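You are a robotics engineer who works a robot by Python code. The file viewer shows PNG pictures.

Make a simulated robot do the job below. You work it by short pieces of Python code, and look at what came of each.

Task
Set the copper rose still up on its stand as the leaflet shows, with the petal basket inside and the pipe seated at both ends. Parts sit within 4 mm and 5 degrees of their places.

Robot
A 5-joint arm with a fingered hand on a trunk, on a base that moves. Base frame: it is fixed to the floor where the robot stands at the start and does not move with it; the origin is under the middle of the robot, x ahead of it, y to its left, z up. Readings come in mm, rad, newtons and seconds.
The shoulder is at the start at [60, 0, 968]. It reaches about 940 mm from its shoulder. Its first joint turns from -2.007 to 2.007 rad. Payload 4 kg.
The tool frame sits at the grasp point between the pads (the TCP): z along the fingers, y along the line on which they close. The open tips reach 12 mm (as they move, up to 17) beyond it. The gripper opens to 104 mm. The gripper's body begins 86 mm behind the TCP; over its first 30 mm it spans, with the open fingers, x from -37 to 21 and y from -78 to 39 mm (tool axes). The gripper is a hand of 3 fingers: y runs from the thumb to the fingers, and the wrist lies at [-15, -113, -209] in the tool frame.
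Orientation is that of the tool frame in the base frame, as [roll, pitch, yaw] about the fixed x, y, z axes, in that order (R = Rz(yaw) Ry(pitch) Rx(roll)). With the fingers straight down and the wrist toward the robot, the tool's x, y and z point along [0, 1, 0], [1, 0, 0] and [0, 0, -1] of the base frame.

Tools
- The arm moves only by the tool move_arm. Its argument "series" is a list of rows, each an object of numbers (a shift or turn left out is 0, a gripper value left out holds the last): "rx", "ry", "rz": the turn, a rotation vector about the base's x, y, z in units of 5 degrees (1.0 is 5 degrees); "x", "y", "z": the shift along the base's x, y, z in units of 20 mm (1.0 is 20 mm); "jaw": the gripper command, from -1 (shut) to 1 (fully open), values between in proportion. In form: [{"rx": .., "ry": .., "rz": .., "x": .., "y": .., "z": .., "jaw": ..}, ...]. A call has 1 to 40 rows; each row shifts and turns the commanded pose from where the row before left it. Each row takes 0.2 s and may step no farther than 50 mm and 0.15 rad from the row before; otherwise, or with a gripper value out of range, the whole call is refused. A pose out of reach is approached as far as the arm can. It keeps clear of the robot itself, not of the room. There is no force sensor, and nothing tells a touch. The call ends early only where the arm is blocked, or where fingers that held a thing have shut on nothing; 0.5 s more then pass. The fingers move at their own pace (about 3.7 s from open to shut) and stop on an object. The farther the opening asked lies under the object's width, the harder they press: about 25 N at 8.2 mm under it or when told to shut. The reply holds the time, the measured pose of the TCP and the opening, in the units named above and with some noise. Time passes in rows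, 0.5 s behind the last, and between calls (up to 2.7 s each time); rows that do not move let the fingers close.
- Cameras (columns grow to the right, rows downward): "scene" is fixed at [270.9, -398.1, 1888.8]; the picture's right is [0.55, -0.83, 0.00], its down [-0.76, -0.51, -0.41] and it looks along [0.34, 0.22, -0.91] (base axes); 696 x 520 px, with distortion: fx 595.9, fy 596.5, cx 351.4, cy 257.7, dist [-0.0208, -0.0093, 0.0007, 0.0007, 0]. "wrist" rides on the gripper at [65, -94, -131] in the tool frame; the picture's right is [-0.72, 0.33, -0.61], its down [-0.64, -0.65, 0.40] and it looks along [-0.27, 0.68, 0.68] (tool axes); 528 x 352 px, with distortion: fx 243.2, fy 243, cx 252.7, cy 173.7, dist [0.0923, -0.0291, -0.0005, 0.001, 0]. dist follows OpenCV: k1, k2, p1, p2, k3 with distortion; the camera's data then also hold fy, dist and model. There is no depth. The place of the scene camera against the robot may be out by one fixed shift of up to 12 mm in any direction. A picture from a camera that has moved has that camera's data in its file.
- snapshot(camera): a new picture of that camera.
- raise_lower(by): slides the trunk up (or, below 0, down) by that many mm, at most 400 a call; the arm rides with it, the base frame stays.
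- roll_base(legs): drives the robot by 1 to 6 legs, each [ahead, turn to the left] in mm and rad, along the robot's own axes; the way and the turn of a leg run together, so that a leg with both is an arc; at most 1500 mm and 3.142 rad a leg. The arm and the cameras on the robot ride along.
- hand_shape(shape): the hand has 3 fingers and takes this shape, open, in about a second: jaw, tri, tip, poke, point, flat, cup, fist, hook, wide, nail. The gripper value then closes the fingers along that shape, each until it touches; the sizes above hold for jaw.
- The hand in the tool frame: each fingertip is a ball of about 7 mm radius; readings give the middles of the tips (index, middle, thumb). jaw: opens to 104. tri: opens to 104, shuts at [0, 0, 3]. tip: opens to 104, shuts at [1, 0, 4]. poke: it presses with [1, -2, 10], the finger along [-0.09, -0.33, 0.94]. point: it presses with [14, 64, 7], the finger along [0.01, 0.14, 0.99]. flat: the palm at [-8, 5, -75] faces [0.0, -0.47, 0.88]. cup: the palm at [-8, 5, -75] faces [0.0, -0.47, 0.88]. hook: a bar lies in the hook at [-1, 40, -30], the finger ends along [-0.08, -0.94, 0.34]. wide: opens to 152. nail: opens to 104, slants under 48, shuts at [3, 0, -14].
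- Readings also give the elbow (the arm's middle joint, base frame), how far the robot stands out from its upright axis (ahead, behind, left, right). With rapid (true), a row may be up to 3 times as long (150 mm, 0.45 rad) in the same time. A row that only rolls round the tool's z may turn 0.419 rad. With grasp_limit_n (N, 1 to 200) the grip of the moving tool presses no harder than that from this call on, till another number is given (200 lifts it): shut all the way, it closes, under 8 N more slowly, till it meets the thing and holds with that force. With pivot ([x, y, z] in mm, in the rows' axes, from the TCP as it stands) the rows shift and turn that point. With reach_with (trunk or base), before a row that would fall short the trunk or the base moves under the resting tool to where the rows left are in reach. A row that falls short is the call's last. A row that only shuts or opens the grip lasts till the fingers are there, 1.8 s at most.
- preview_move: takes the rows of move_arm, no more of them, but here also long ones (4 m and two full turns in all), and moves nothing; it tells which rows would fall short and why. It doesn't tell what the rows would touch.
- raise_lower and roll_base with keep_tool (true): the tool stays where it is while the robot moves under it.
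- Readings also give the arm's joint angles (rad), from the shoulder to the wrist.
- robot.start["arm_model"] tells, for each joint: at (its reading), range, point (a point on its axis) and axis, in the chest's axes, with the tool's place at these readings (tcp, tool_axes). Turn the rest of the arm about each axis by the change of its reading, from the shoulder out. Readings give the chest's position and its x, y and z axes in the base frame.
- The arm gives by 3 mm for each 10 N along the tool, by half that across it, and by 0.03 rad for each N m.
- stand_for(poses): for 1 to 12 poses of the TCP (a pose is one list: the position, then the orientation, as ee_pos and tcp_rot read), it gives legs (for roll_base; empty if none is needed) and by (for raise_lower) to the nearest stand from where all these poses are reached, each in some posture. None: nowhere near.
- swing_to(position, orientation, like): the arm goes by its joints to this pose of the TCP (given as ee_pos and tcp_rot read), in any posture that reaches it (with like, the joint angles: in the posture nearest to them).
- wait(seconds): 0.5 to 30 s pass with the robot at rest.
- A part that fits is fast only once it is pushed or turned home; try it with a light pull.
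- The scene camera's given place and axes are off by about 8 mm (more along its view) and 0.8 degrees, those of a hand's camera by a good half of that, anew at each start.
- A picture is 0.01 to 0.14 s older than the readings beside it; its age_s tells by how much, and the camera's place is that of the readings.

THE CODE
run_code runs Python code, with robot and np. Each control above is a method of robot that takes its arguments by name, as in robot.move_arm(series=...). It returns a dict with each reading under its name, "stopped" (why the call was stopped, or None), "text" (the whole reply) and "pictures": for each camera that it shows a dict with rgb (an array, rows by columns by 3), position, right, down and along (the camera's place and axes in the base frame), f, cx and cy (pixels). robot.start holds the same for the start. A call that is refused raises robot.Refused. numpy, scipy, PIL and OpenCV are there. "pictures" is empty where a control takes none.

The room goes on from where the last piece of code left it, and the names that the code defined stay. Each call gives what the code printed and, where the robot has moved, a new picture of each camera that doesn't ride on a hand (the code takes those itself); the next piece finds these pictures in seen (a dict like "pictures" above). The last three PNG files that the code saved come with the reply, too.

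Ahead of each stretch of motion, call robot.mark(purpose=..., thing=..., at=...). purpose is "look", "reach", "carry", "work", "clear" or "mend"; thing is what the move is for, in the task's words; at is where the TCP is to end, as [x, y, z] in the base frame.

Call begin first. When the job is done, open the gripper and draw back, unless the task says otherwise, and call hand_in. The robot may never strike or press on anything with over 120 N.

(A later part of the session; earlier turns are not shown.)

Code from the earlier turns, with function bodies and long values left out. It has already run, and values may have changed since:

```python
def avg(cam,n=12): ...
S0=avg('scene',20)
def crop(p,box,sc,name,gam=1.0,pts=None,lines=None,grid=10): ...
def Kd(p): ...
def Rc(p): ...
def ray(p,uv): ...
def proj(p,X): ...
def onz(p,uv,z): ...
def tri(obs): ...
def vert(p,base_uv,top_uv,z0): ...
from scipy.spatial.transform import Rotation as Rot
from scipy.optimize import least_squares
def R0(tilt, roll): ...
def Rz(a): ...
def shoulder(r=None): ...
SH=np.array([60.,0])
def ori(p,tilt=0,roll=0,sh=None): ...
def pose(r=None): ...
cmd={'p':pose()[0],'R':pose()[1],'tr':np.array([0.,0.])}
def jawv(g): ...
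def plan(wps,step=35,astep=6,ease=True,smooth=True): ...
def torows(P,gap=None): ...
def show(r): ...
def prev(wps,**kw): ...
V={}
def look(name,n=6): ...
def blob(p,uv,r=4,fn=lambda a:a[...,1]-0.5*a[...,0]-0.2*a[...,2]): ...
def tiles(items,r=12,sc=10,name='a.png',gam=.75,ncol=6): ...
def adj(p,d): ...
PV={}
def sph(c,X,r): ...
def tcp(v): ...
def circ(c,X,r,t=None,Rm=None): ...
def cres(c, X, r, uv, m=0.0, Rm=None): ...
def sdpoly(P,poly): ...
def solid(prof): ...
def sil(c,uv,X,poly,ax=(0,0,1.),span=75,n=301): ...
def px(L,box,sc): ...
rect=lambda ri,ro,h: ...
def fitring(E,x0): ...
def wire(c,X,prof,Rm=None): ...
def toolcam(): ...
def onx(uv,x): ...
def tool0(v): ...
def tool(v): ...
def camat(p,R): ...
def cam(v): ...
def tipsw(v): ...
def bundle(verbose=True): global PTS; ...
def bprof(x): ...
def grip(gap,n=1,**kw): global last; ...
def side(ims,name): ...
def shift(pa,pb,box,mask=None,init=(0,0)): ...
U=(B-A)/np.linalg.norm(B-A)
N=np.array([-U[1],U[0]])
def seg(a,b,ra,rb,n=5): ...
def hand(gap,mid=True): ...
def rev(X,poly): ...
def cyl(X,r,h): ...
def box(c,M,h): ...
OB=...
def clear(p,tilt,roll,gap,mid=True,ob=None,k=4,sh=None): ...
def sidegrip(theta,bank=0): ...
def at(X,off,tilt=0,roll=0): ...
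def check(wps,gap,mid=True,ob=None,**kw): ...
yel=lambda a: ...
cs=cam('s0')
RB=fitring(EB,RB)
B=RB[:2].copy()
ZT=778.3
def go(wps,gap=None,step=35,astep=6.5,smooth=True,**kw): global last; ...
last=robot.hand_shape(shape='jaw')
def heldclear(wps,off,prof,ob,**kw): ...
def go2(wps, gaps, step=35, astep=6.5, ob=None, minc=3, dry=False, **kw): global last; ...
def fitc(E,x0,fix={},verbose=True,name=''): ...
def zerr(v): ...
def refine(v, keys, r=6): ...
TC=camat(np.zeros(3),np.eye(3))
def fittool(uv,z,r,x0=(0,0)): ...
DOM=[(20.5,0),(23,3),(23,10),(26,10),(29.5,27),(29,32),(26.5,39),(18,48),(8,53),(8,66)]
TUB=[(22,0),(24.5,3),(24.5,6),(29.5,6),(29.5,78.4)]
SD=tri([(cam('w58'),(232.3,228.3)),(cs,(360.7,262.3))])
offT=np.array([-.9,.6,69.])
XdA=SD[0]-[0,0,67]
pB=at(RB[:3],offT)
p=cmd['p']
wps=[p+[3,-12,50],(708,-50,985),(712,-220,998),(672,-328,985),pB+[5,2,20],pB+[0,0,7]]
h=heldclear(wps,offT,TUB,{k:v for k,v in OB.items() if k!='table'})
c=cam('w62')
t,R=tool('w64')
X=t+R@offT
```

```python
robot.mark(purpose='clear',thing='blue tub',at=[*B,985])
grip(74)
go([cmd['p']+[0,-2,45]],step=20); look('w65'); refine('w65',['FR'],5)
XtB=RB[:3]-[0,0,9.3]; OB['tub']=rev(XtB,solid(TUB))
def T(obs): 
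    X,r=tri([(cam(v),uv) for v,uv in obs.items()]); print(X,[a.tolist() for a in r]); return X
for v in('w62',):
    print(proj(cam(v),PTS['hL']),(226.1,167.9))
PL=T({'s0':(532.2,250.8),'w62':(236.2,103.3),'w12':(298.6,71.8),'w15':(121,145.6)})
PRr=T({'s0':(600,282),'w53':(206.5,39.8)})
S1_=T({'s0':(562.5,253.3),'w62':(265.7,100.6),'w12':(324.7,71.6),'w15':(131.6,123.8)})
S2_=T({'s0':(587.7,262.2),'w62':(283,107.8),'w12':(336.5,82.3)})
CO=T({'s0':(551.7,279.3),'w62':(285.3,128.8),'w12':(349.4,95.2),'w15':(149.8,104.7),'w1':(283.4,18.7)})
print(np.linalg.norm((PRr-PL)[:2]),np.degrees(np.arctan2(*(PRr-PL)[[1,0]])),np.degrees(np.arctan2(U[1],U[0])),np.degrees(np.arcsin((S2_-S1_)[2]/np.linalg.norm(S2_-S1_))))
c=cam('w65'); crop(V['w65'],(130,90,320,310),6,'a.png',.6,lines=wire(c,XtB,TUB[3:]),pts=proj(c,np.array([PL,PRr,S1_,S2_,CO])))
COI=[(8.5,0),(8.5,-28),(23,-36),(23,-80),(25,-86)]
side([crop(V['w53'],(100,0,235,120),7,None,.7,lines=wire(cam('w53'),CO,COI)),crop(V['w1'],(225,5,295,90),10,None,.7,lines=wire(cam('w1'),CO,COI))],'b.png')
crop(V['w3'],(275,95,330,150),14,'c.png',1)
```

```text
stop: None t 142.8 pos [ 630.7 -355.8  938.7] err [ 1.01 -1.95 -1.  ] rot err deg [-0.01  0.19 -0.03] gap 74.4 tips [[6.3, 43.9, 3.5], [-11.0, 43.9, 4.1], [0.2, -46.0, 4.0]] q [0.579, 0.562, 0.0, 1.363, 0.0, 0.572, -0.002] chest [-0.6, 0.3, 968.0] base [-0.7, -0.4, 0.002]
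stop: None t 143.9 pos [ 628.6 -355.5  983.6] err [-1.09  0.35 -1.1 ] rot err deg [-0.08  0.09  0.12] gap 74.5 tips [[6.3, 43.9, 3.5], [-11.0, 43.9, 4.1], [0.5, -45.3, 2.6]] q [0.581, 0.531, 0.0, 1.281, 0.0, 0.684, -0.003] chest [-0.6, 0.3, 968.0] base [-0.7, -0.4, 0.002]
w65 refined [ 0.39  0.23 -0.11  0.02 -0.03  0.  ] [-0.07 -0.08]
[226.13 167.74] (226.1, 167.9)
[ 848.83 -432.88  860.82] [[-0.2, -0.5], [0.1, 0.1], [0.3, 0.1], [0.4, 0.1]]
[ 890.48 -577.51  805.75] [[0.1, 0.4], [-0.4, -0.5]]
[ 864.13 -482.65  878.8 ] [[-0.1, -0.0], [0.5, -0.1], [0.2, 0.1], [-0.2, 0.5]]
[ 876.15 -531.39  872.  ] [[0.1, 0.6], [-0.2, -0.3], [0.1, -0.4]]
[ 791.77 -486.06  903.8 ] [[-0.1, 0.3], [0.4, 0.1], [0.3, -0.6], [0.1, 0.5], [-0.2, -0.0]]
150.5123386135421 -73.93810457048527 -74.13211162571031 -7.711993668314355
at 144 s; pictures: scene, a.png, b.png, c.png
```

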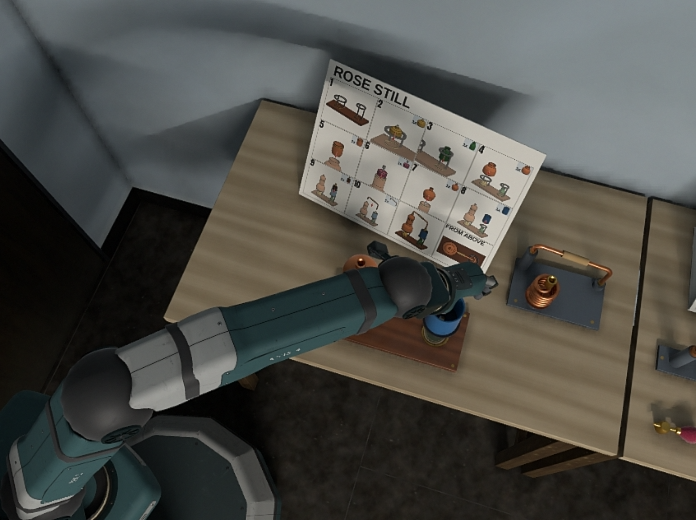

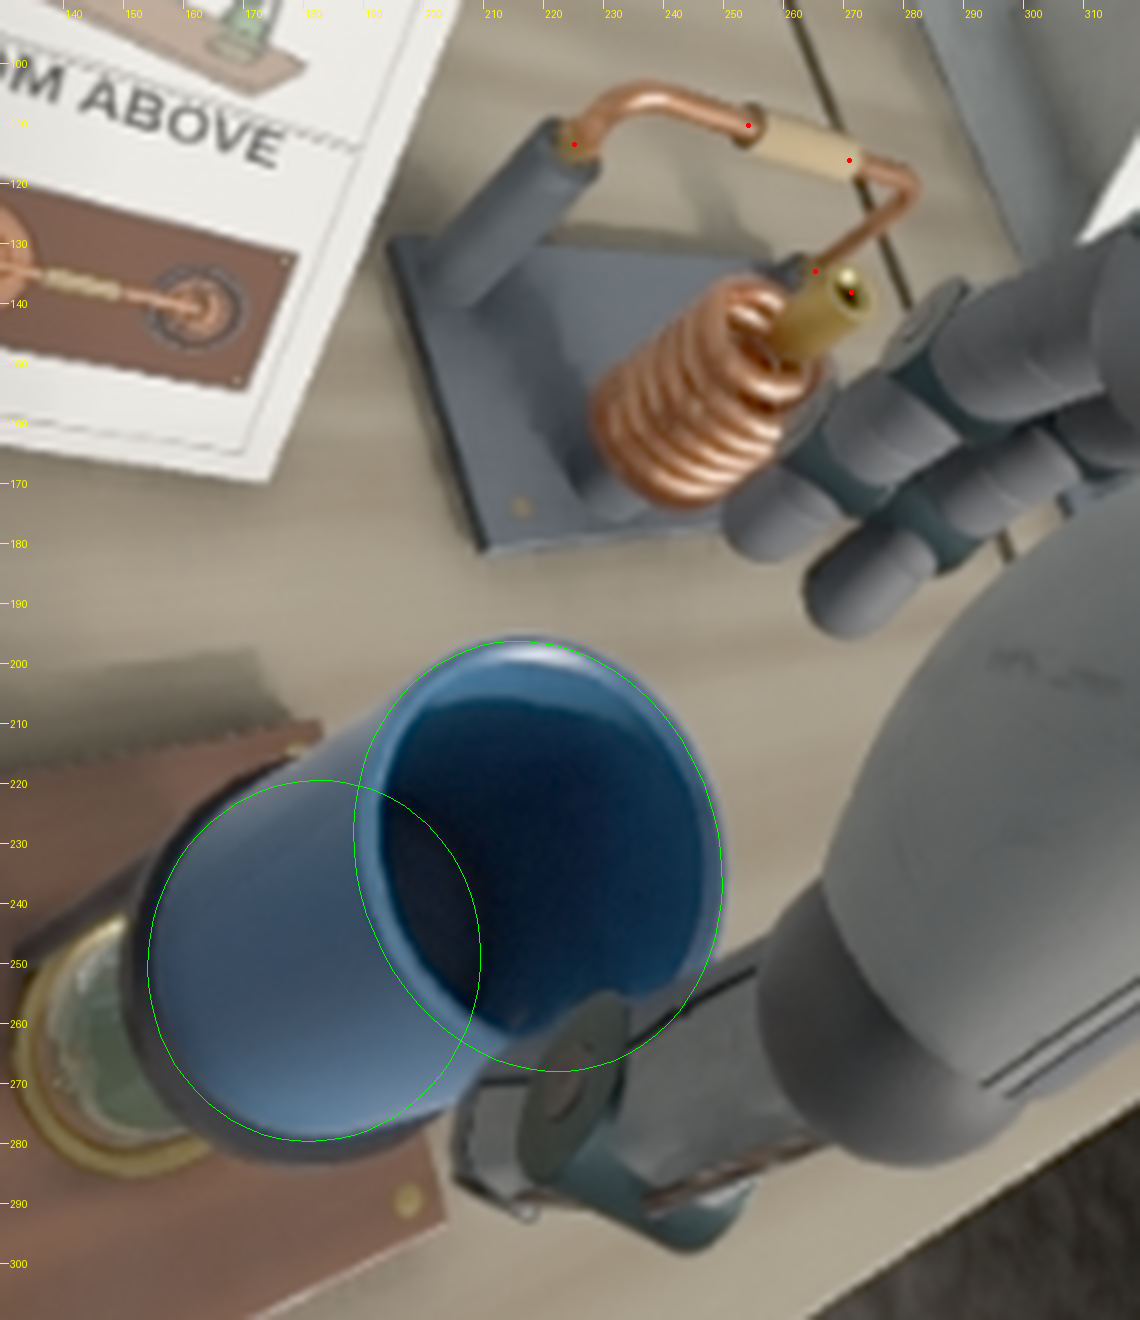

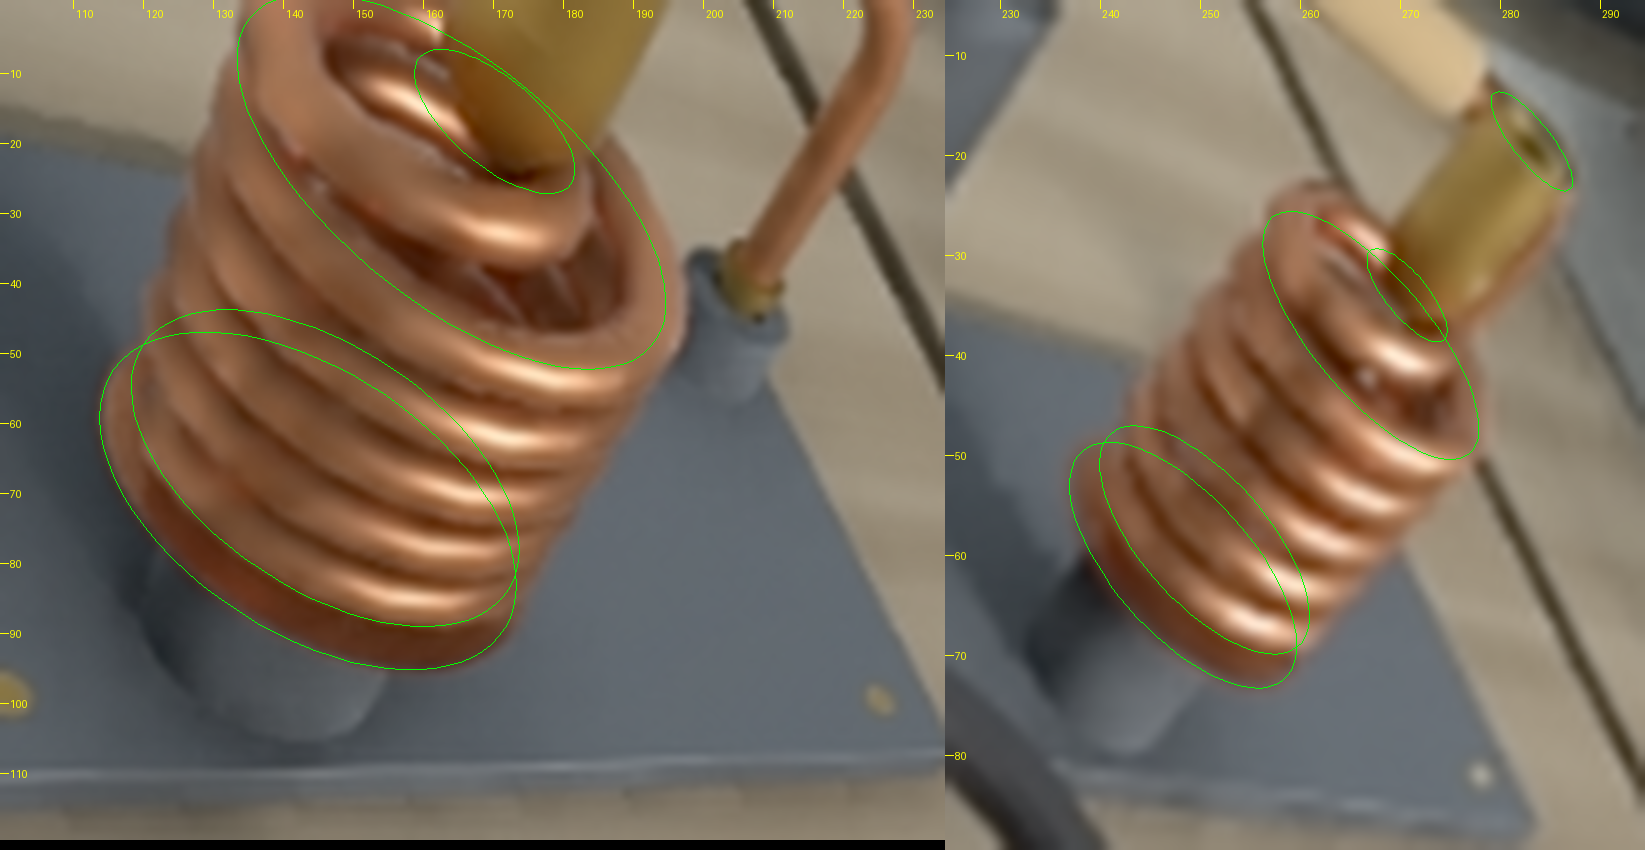

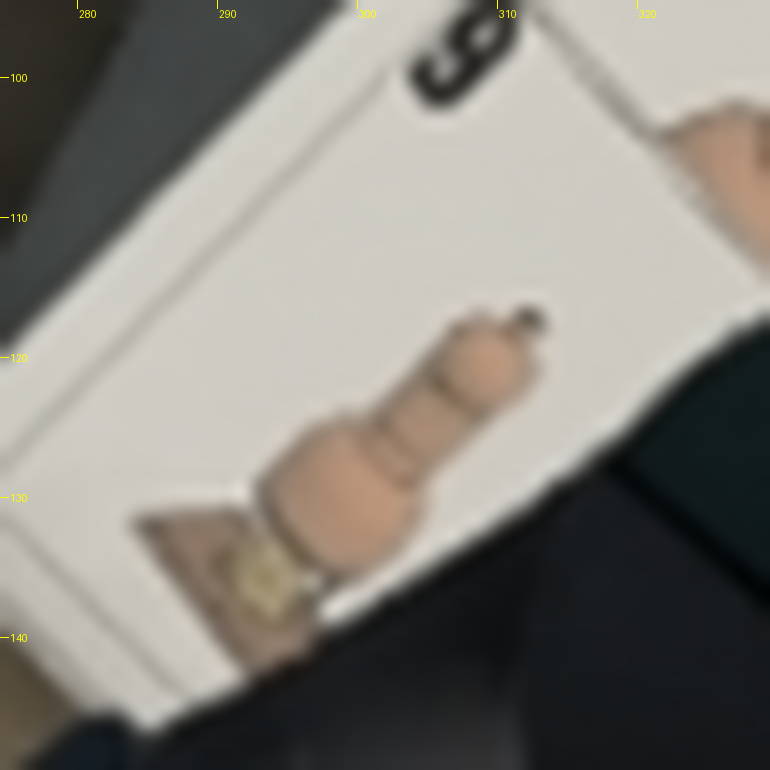

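```python
print('side table edge',onz(cam('w0'),[(263,24),(335,114)],ZT),onz(cam('w15'),[(308,52),(470,2)],ZT))
print('legs',onz(cam('w0'),[(85,187),(190,134),(262,207),(365,302)],0))
TRP=sidegrip(82); print(TRP)
UP=(PRr-PL)[:2]; UP/=np.linalg.norm(UP)
GP=(S1_+S2_)/2; mid_=(PL+PRr)[:2]/2; NP=np.array([-UP[1],UP[0]]); print(GP,(GP[:2]-mid_)@UP,(GP[:2]-mid_)@NP)
def yawof(R): return np.degrees(np.arctan2(R[1,1],R[0,1]))
hd=np.radians(-50); hv=np.array([np.cos(hd),np.sin(hd)])
from scipy.optimize import brentq
s_=brentq(lambda s:yawof(ori(GP,*TRP,sh=U*s-N*10+60*hv))-16.0,500,1100); BT=U*s_-N*10; sh=BT+60*hv; print(s_,BT,sh)
for n,X in(('coil',CO),('B',RB[:3]),('pipe',GP)): d=X[:2]-sh; print(n,np.linalg.norm(d),np.degrees(np.arctan2(d[1],d[0])-hd))
def sim(legs,x=None):
    x=np.array(last['robot x, y, heading'] if x is None else x,float); out=[]
    for a,t in legs:
        for i in range(100):
            h=x[2]+t/200; x=x+[a/100*np.cos(h),a/100*np.sin(h),t/100]; out.append(x)
    return np.array(out)
s=least_squares(lambda y:(sim([(0,y[0]),(y[1],0),(200,y[2])])[-1]-np.r_[BT,hd])*[1,1,500],[-1.3,650,.4]); LG=[[0,float(s.x[0])],[float(s.x[1]),0],[200,float(s.x[2])]]; print(LG,(sim(LG)[:,:2]@N).max())
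P=sim(LG); rel=cmd['p'][:2]; H=P[:,:2]+np.c_[np.cos(P[:,2])*rel[0]-np.sin(P[:,2])*rel[1],np.sin(P[:,2])*rel[0]+np.cos(P[:,2])*rel[1]]; print(H[::25],H[-1])
```

```text
side table edge [[  740.53 -1250.71   778.3 ]
 [  317.43 -1365.63   778.3 ]] [[  746.86 -1244.83   778.3 ]
 [  282.6  -1240.29   778.3 ]]
legs [[  635.6   -692.66     0.  ]
 [  719.3  -1319.82     0.  ]
 [   84.27 -1493.06     0.  ]
 [ -953.71 -1851.47     0.  ]]
[ 0.73 13.15]
[ 870.14 -507.02  875.4 ] 1.8860546005578653 -0.035510347083499136
821.9265636380575 [ 215.11 -793.34] [ 253.68 -839.3 ]
coil 643.6797996017141 83.28376095443723
B 612.926744316263 102.13414743337805
pipe 700.3147856594826 78.3256473742567
[[0, -1.3656556739572268], [628.3140409174116, 0], [200, 0.49099104796006027]] -0.782694355674904
[[  624.8   -363.56]
 [  467.11  -552.03]
 [  255.41  -676.82]
 [   14.15  -723.53]
 [ -218.14  -695.97]
 [ -185.84  -849.69]
 [ -153.53 -1003.41]
 [ -121.23 -1157.13]
 [  -86.41 -1307.72]
 [   13.24 -1377.01]
 [  120.63 -1433.57]
 [  234.14 -1476.55]] [  347.28 -1504.45]
at 144 s; pictures: none, as the robot has not moved
```

```python
robot.mark(purpose='reach',thing='coil',at=[792,-486,897])
go2([(560,-345,1000),(410,-240,1000)],lambda i,q:32,step=36,minc=15)
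last=robot.roll_base(legs=LG); print(last['text'])
```

```text
9 [((29.8, 'index', 'tub'), 0, 32), ((37.8, 'index', 'tub'), 1, 32), ((47.9, 'index', 'tub'), 2, 32), ((69.0, 'index', 'tub'), 3, 32)]
stop: None t 146.2 pos [ 409.  -240.8  998.7] err [-1.  -0.8 -1.3] rot err deg [-0.01 -0.11 -0.29] gap 31.0 tips [[6.2, 22.6, 4.5], [-11.0, 23.7, 3.1], [0.3, -23.9, 3.0]] q [0.641, -0.206, 0.0, 2.164, 0.0, 0.538, 0.0] chest [-0.5, 0.3, 968.0] base [-0.7, -0.4, 0.002]
t: 154.9
ee_pos: [229.1, -1276.5, 1000.3]
tcp_rot: [-3.141, 0.003, 0.013]
finger_gap: 31.0
shape: jaw
fingertips: [[6.2, 22.6, 4.5], [-11.0, 23.7, 3.1], [0.3, -23.9, 3.0]]
joint angles: [0.641, -0.206, 0.0, 2.164, 0.0, 0.538, -0.007]
elbow: [211.4, -823.3, 1307.9]
trunk travel left (down, up): [-481.0, 509.0]
robot x, y, heading: [173.7, -804.2, -0.924]
stands out: [457.0, 286.0, 326.0, 326.0]
chest position: [175.9, -806.6, 967.1]
chest axes: [[0.6035, -0.7973, 0.0002], [0.7973, 0.6035, 0.0], [-0.0001, 0.0002, 1.0]]
at 155 s; pictures: scene
```

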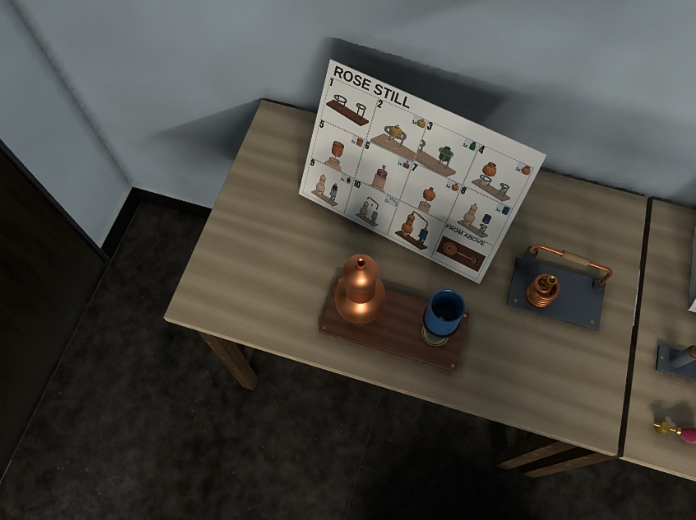

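```python
V['s66']=avg('scene',16)
def rebase():
    global SH
    SH=np.array(last['chest position'][:2])+60*np.array(last['chest axes'][0][:2])
    look('tmp'); p=(pose()[0]+tcp('tmp')[0])/2; R=Rot.from_matrix([pose()[1],tcp('tmp')[1]]).mean().as_matrix()
    print('SH',SH,'p',p,pose()[0],'rot vs ideal',np.degrees(Rot.from_matrix(R@ori(p,*cmd['tr']).T).as_rotvec()))
    cmd.update(p=p+[0,0,.6],R=ori(p,*cmd['tr']))
rebase()
print('moved?',shift(S0,V['s66'],(520,240,615,312))[0],shift(V['s59'],V['s66'],(345,250,378,290))[0])
COIP=[(3.5,-116),(3.5,-87),(25,-87),(25,-82),(23,-80),(23,-34),(8.5,-28),(8.5,0)]
OB['coil']=rev(CO,solid(COIP))
def capsule(a,b,r):
    a,b=np.array(a,float),np.array(b,float)
    return lambda P:np.linalg.norm(P-a-np.clip((P-a)@(b-a)/((b-a)@(b-a)),0,1)[:,None]*(b-a),axis=1)-r
OB['pipe']=capsule(PL+[0,0,24],PRr+[0,0,58],7)
pc=at(CO+[0,0,-11],(-2.3,1,3.6))
pol=lambda a,r,z:np.r_[SH+r*np.array([np.cos(np.radians(a)),np.sin(np.radians(a))]),z]
wps=[pol(-60,410,1000),pol(-30,420,1000),pol(0,480,995),pol(22,590,970),pc+[0,0,38]]
prev(wps,step=42)
go2(wps,lambda i,q:31,step=45,minc=15); look('w67'); V['s67']=avg('scene',8)
c=cam('w67'); print(tool('w67')[0]-cmd['p'])
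crop(V['w67'],(0,0,528,352),3,'a.png',.7,grid=20,pts=[proj(c,X) for X in list(PTS.values())+[PL,PRr,S1_,S2_]],lines=wire(c,CO,COI))
crop(V['s66'],(410,280,480,355),12,'b.png',.55,lines=wire(cs,XtB,[(26.3,78.4)]))
```

```text
SH [ 212.11 -854.44] p [  229.11 -1276.62  1000.34] [  229.1 -1276.5  1000.3] rot vs ideal [0.05 0.21 0.42]
moved? [-0.03 -0.02  1.17  2.83] [-0.12 -0.01  1.01  2.43]
26 every row is in reach
fingertips at the last pose, as now bent (base frame): [[807.0, -468.0, 929.0], [816.0, -482.0, 929.0], [770.0, -498.0, 930.0]]
25 [((23.3, 'index', 'coil'), 24, 31), ((25.1, 'index', 'coil'), 23, 31), ((48.3, 'index', 'coil'), 22, 31), ((86.5, 'index', 'coil'), 21, 31)]
stop: None t 160.4 pos [ 791.4 -486.3  931.9] err [ 1.68 -1.68 -2.5 ] rot err deg [-0.13 -0.12  0.27] gap 30.6 tips [[6.2, 22.6, 4.5], [-11.0, 23.7, 3.1], [0.3, -22.9, 2.8]] q [-1.468, 0.613, 0.0, 1.299, 0.0, 0.586, -0.007] chest [176.1, -806.6, 967.1] base [173.7, -804.1, -0.924]
[ 0.66 -1.08 -1.68]
at 160 s; pictures: scene, a.png, b.png
```

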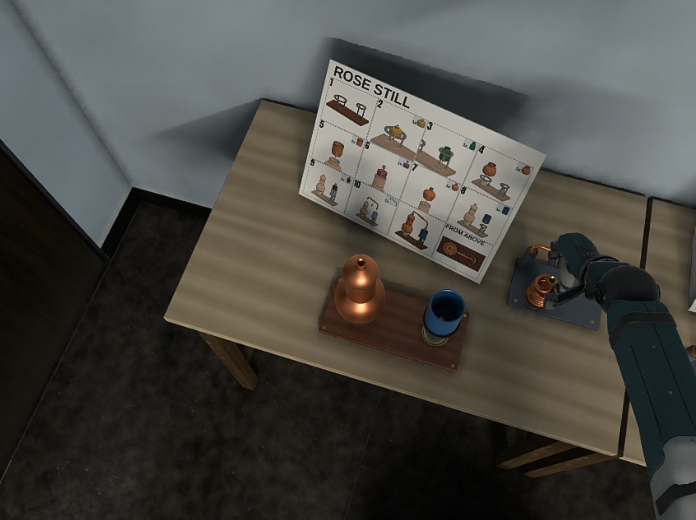

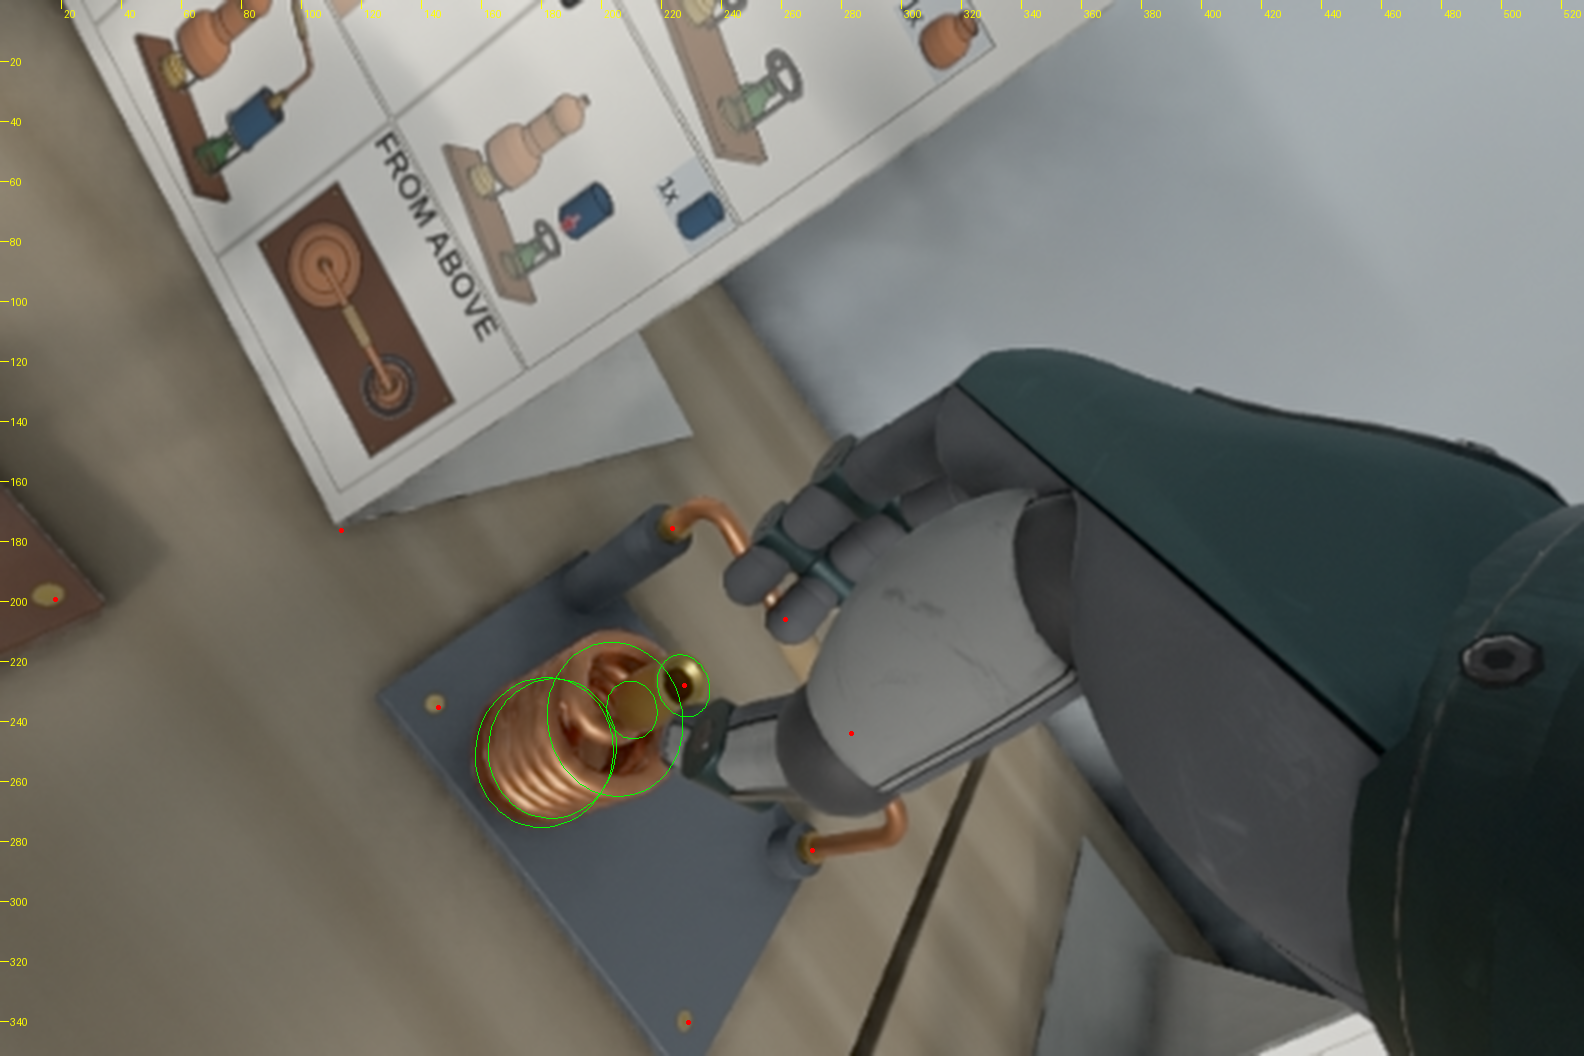

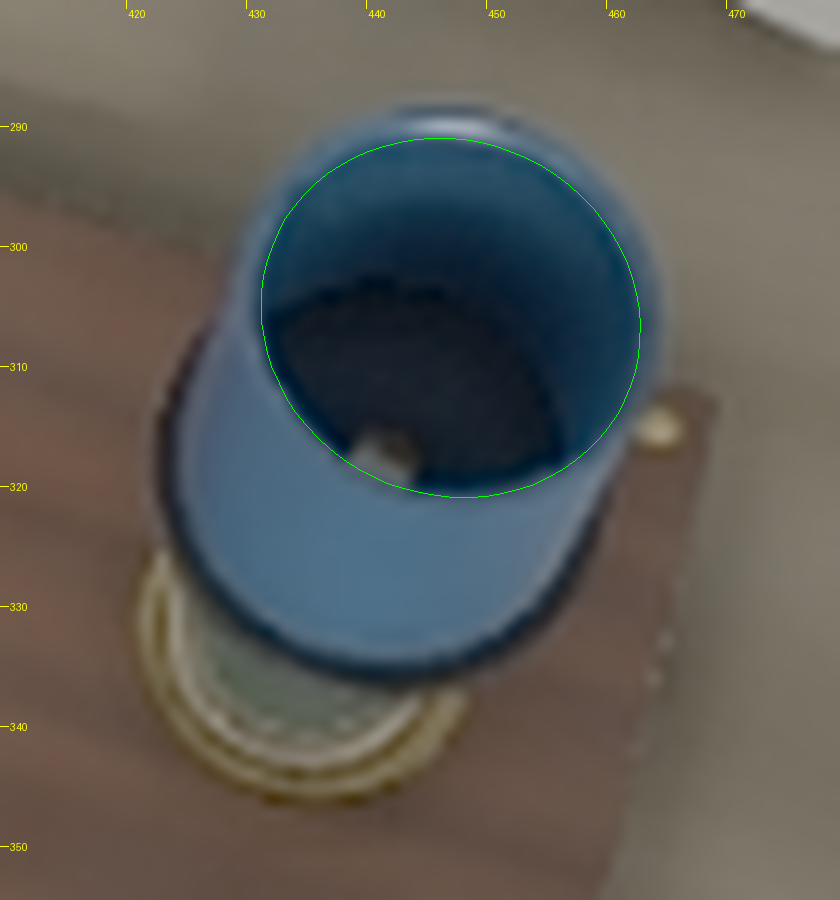

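```python
def refine(v,keys,r=5,sp=1.2,sr=.15):
    ob_={k:blob(V[v],proj(cam(v),PTS[k]),r,*([yel] if k[0]=='h' else [])) for k in keys}
    def f(d):
        PV[v]=d; return np.r_[d/[sp,sp,.8,sr,sr,sr],np.concatenate([(proj(cam(v),PTS[k])-ob_[k])/.4 for k in keys])]
    s=least_squares(f,np.zeros(6)); f(s.x); print(v,'refined',s.x,s.fun[6:]*.4)
refine('w67',['hL','hR','BR'],7)
print(onz(cam('w67'),(227.6,227.6),CO[2])-CO, tool('w67')[0]-cmd['p'])
e=tool('w67')[0]-cmd['p']
go([pc-e*[.7,.7,.7]],step=15); look('w68'); refine('w68',['hL','hR'],7)
t,R=tool('w68'); print((CO-t)@R)
crop(V['w68'],(170,180,290,290),9,'a.png',.7,lines=wire(cam('w68'),CO,[COI[0],COI[-1]]))
```

```text
w67 refined [ 0.99 -1.27 -0.22 -0.08 -0.05  0.04] [-0.23  0.28  0.16 -0.13  0.14 -0.01]
[ 1.02 -1.09  0.  ] [ 1.64 -2.35 -1.9 ]
stop: None t 161.6 pos [ 788.4 -482.7  895.6] err [-0.17  0.27 -2.13] rot err deg [-0.03 -0.06  0.1 ] gap 30.6 tips [[6.2, 22.6, 4.5], [-11.0, 23.7, 3.1], [0.3, -22.9, 2.8]] q [-1.473, 0.646, 0.0, 1.349, 0.0, 0.503, -0.003] chest [176.2, -806.5, 967.1] base [173.7, -804.1, -0.924]
w68 refined [ 0.75 -0.81  0.08 -0.06 -0.03  0.1 ] [-0.09  0.23  0.2  -0.17]
[-3.    0.62 -7.23]
at 162 s; pictures: scene, a.png
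```

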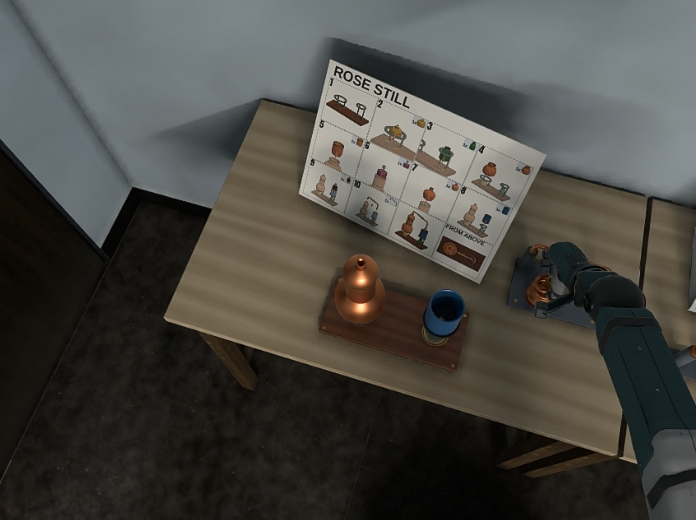

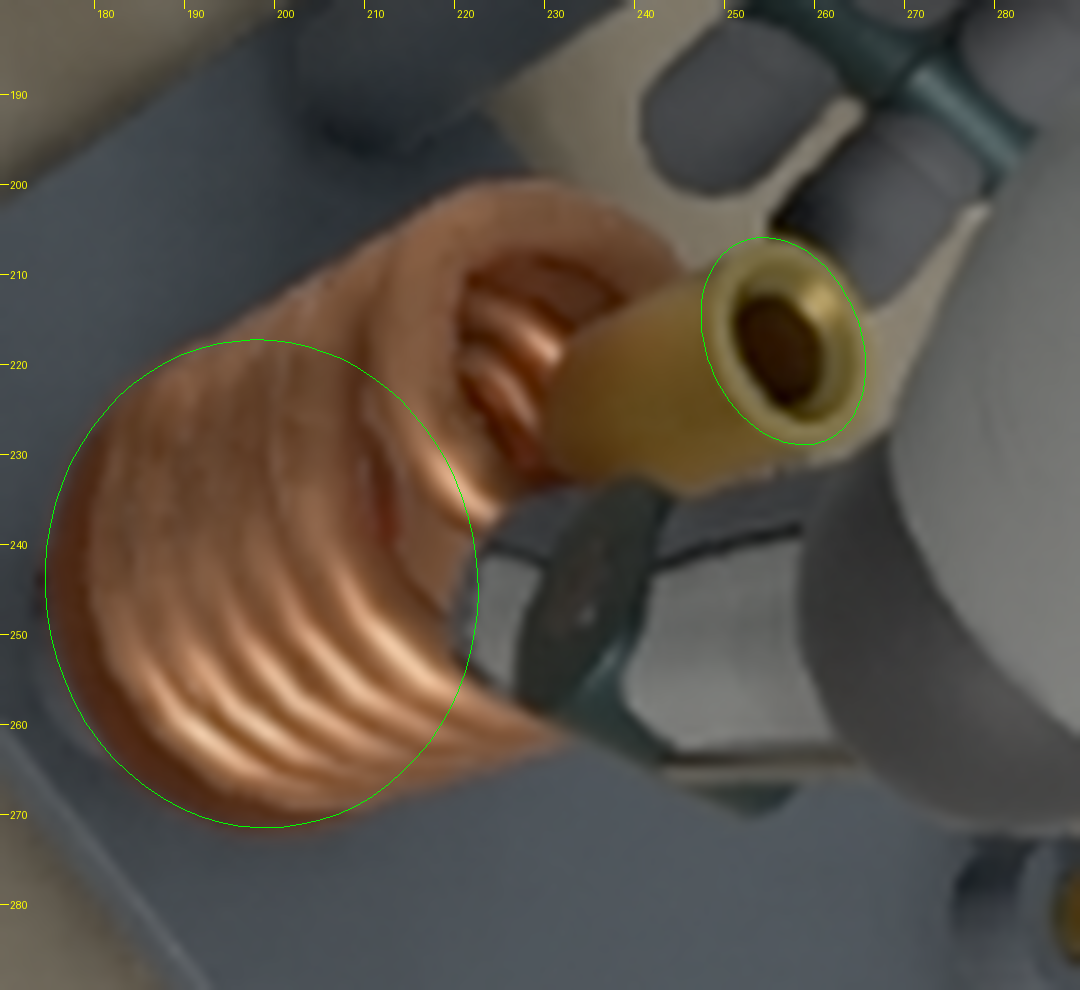

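```python
grip(0,grasp_limit_n=14); look('w69')
robot.mark(purpose='carry',thing='coil',at=[*B,967])
p=cmd['p'].copy()
go([p+[0,0,10]],step=7); look('w70'); s_=shift(V['w69'],V['w70'],(195,212,230,262))[0]; print(s_)
if np.linalg.norm(s_[:2])<3: go([p+[0,0,48]],step=10)
look('w71'); V['s71']=avg('scene',12)
side([crop(V[v],(165,185,280,285),7,None,.7,lines=wire(cam('w68'),CO,[COI[0],COI[-1]])) for v in('w69','w71')],'a.png')
crop(V['s71'],(510,250,590,320),12,'b.png',.6)
```

```text
stop: None t 163.3 pos [ 789.3 -483.1  896.3] err [ 0.73 -0.13 -1.43] rot err deg [-0.   -0.11  0.1 ] gap 6.7 tips [[6.6, 7.4, 2.7], [-11.3, 13.1, 5.1], [1.4, -10.6, 3.8]] q [-1.471, 0.644, 0.0, 1.349, 0.0, 0.504, -0.003] chest [176.1, -806.6, 967.1] base [173.7, -804.1, -0.924]
stop: None t 164.2 pos [ 789.5 -484.1  905.1] err [ 0.93 -1.13 -2.63] rot err deg [-0.13 -0.12  0.1 ] gap 6.7 tips [[6.6, 7.4, 2.7], [-11.3, 13.1, 3.6], [1.4, -10.6, 3.8]] q [-1.471, 0.637, 0.0, 1.335, 0.0, 0.525, -0.005] chest [176.2, -806.5, 967.1] base [173.7, -804.1, -0.924]
[-0.78 -0.54  0.97  0.35]
stop: None t 165.8 pos [ 789.6 -483.   941.8] err [ 1.03 -0.03 -3.93] rot err deg [-0.32 -0.02  0.27] gap 7.3 tips [[5.0, 6.1, 2.2], [-12.0, 12.7, 5.8], [-0.2, -9.3, 1.3]] q [-1.473, 0.606, 0.0, 1.278, 0.0, 0.614, -0.009] chest [176.2, -806.5, 967.1] base [173.7, -804.1, -0.924]
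at 166 s; pictures: scene, a.png, b.png
```

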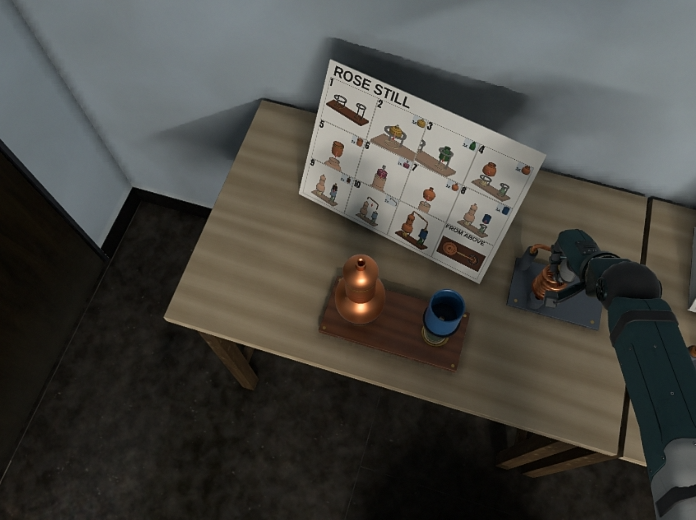

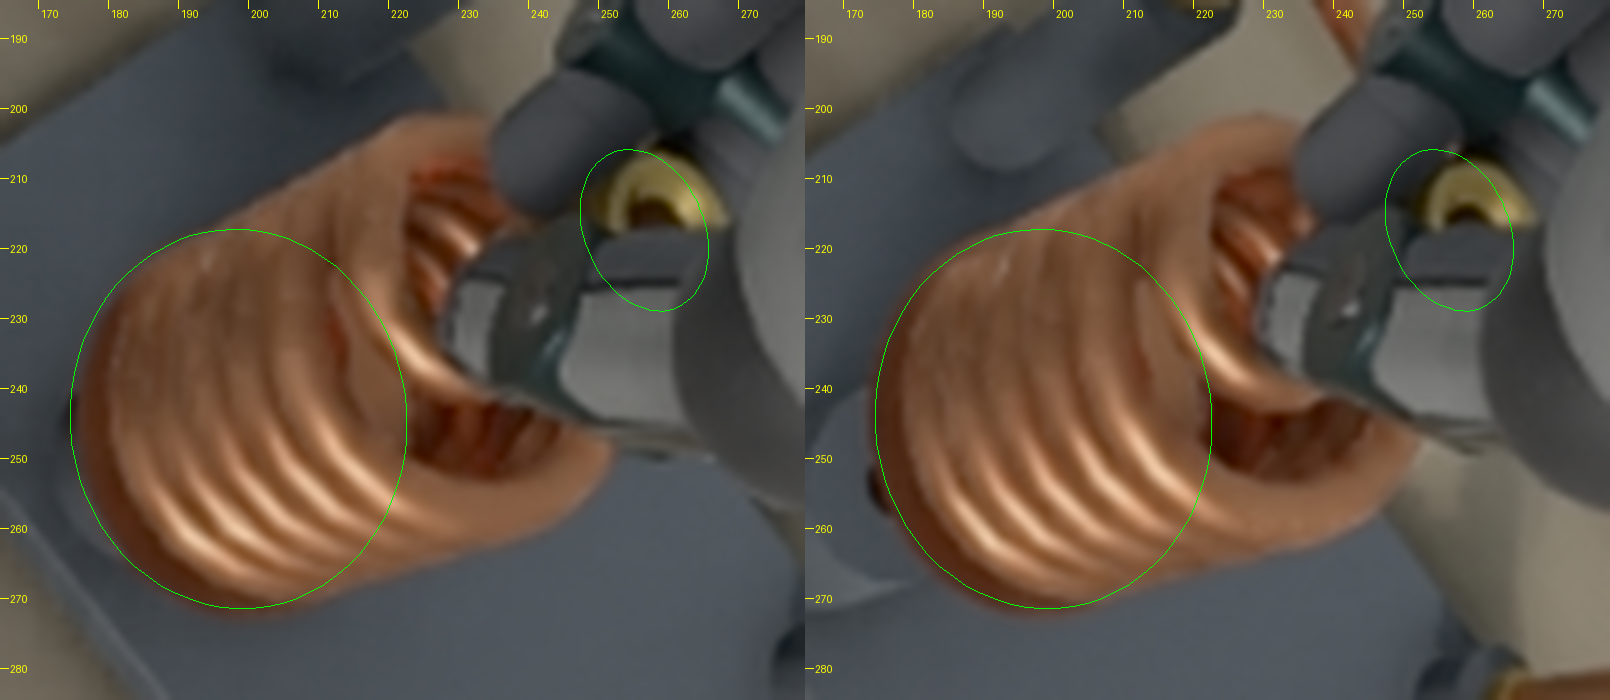

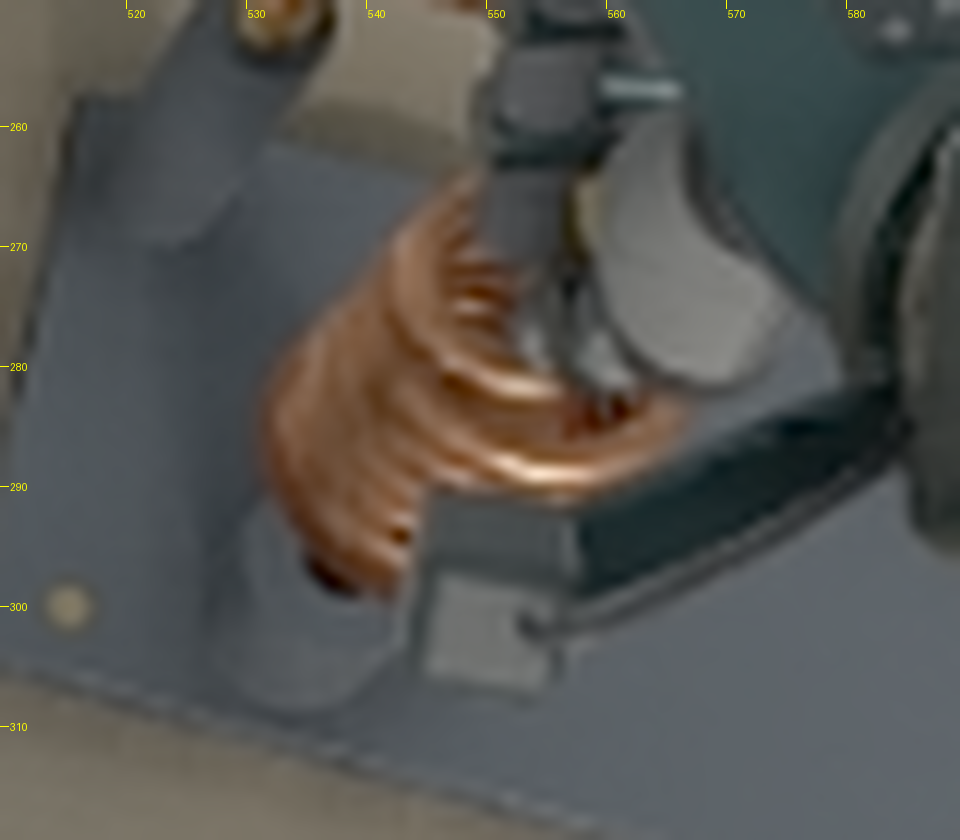

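```python
last=robot.wait(seconds=2); show(last); look('w72',10)
for a,b in(('w69','w70'),('w70','w71'),('w71','w72')):
    print(a,b,'top',shift(V[a],V[b],(251,204,268,216))[0][:2],'base',shift(V[a],V[b],(183,245,212,266))[0][:2],'index',shift(V[a],V[b],(243,178,265,203))[0][:2],'thumb',shift(V[a],V[b],(231,221,260,240))[0][:2])
```

```text
stop: None t 167.8 pos [ 789.8 -482.8  942.2] err [ 1.23  0.17 -3.53] rot err deg [-0.32 -0.02  0.27] gap 5.5 tips [[6.3, 5.4, 3.5], [-12.0, 12.7, 5.8], [-0.5, -9.0, 3.4]] q [-1.473, 0.606, 0.0, 1.276, 0.0, 0.616, -0.009] chest [176.2, -806.5, 967.1] base [173.7, -804.1, -0.924]
w69 w70 top [-0.09  0.3 ] base [-0.97 -0.8 ] index [-0.73 -0.03] thumb [ 0.02 -0.39]
w70 w71 top [1.63 0.88] base [0.16 0.98] index [1.09 0.79] thumb [ 1.29 -0.11]
w71 w72 top [-0.35  0.24] base [1.01 1.71] index [-0.66  1.15] thumb [0.6  0.95]
at 168 s; pictures: scene
```

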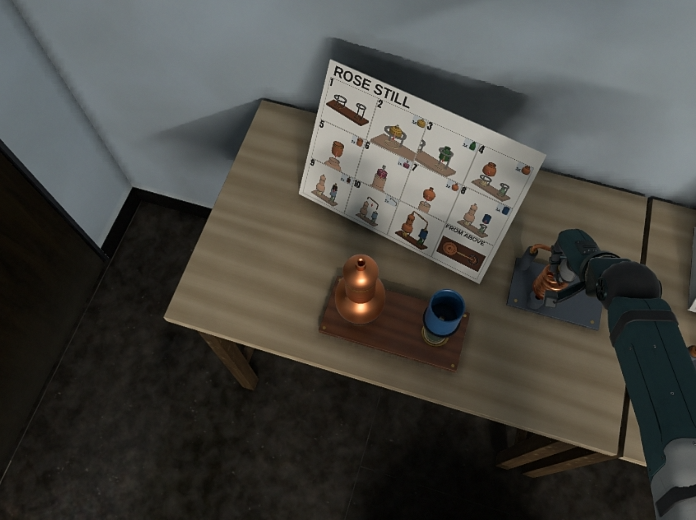

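```python
t8,R8=tool('w68'); top0=(CO-t8)@R8; bas0=(CO-[0,0,78]-t8)@R8
sb=shift(V['w68'],V['w72'],(172,240,212,274),init=(1,2))[0]; print(sb)
bas=onz(TC,proj(TC,bas0)+sb[:2],bas0[2]); print(bas0,bas)
refine('w72',['hL','hR'],7); t,R=tool('w72')
tipc=bas+(bas-[-5.5,1,3.5])*(38/67); print(tipc,t+R@tipc-CO)
V['s72']=avg('scene',12)
side([crop(V['w72'],(160,185,280,290),7,None,.7,lines=[circ(TC,bas+[0,0,8],25),circ(TC,(-5.5,1,-7.2),8.5),circ(cam('w72'),CO-[0,0,87],5)]),crop(V['s72'],(520,255,580,315),12,None,.6,lines=[circ(cs,t+R@(bas+[0,0,8]),25),circ(cs,CO-[0,0,87],5)])],'a.png')
```

```text
[1.38 2.26 0.94 2.5 ]
[-2.81  0.65 70.77] [-5.08 -0.31 70.77]
w72 refined [ 0.53 -0.47  0.15 -0.05 -0.03  0.06] [-0.09  0.11  0.2  -0.09]
[ -4.83  -1.06 108.92] [  0.27  -2.63 -68.89]
at 168 s; pictures: a.png
```

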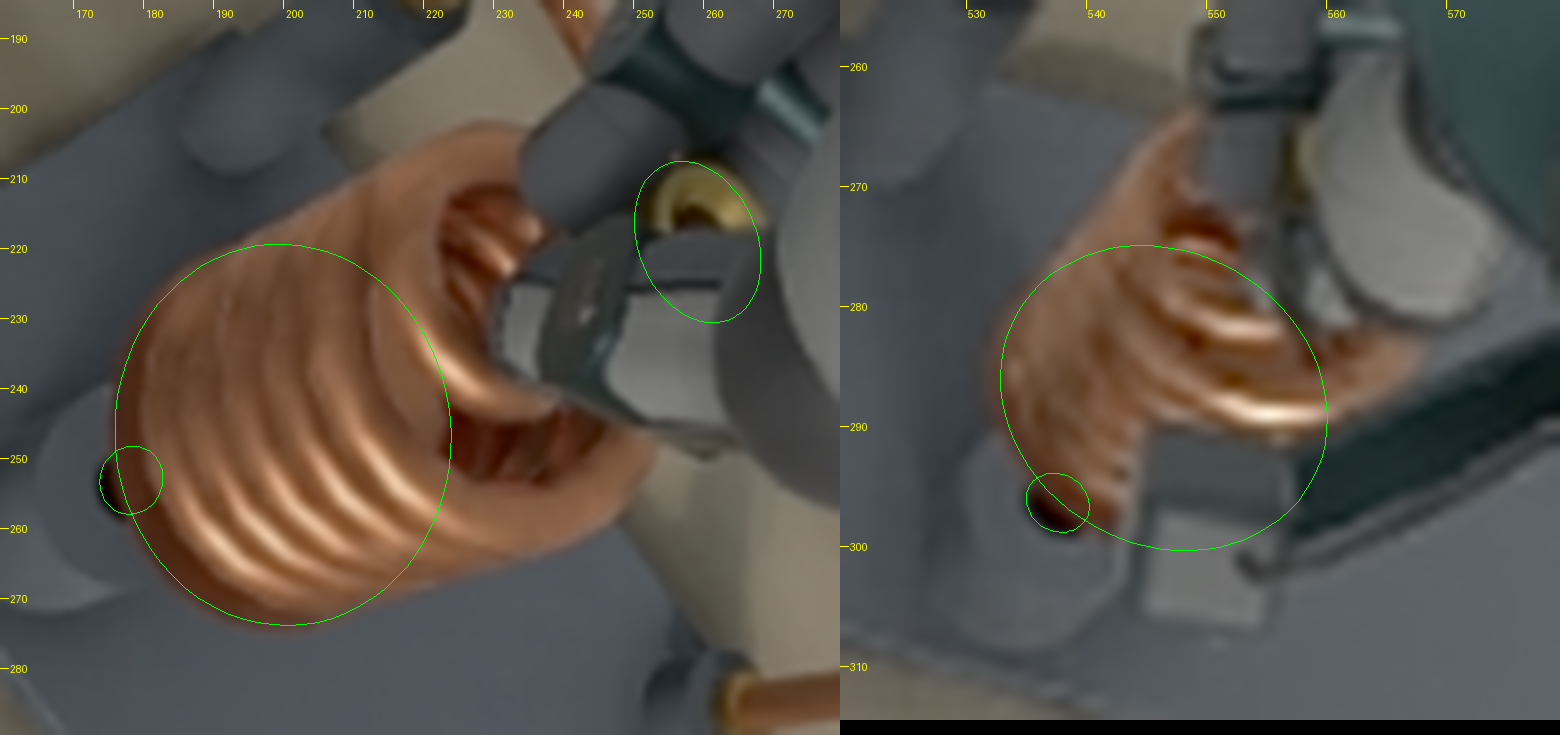

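```python
robot.mark(purpose='mend',thing='coil',at=[788.5,-481,898])
p1=cmd['p'].copy()
go([p1+[-.3,2.4,-9],p1+[-.3,2.4,-27]],step=7); look('w73'); e=zerr('w73'); s_=shift(V['w72'],V['w73'],(183,245,212,266))[0]; print(e,s_,shift(V['w72'],V['w73'],(251,204,268,216))[0])
if e[2]<.5 and np.linalg.norm(s_[:2])<3.5:
    go([p1+[-.3,2.4,-48]],step=8); look('w74'); print(zerr('w74'))
else: V['w74']=V['w73']
V['s74']=avg('scene',8)
side([crop(V['w74'],(160,185,280,290),7,None,.7,lines=wire(cam('w74'),CO,[COI[0],COI[-1]])),crop(V['s74'],(515,255,580,315),12,None,.6,lines=wire(cs,CO,[COI[-1]]))],'a.png')
```

```text
stop: None t 169.2 pos [ 788.4 -481.2  916.4] err [ 0.13 -0.63 -2.33] rot err deg [-0.22  0.04  0.09] gap 5.5 tips [[6.3, 5.4, 3.5], [-12.0, 12.7, 5.8], [-0.5, -9.0, 3.4]] q [-1.475, 0.628, 0.0, 1.318, 0.0, 0.552, -0.005] chest [176.3, -806.5, 967.1] base [173.7, -804.1, -0.924]
[-0.07 -0.46 -1.85] [0.76 0.02 1.01 0.11] [-0.08  0.09  0.93  1.53]
stop: None t 170.3 pos [ 789.  -479.6  897.2] err [ 0.73  0.97 -0.53] rot err deg [-0.13 -0.12  0.32] gap 5.6 tips [[5.7, 4.6, 2.8], [-12.6, 14.3, 4.5], [-0.5, -9.0, 3.4]] q [-1.477, 0.648, 0.0, 1.34, 0.0, 0.506, -0.005] chest [176.0, -806.6, 967.2] base [173.7, -804.1, -0.924]
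[ 0.13  1.1  -0.3 ]
at 170 s; pictures: scene, a.png
```

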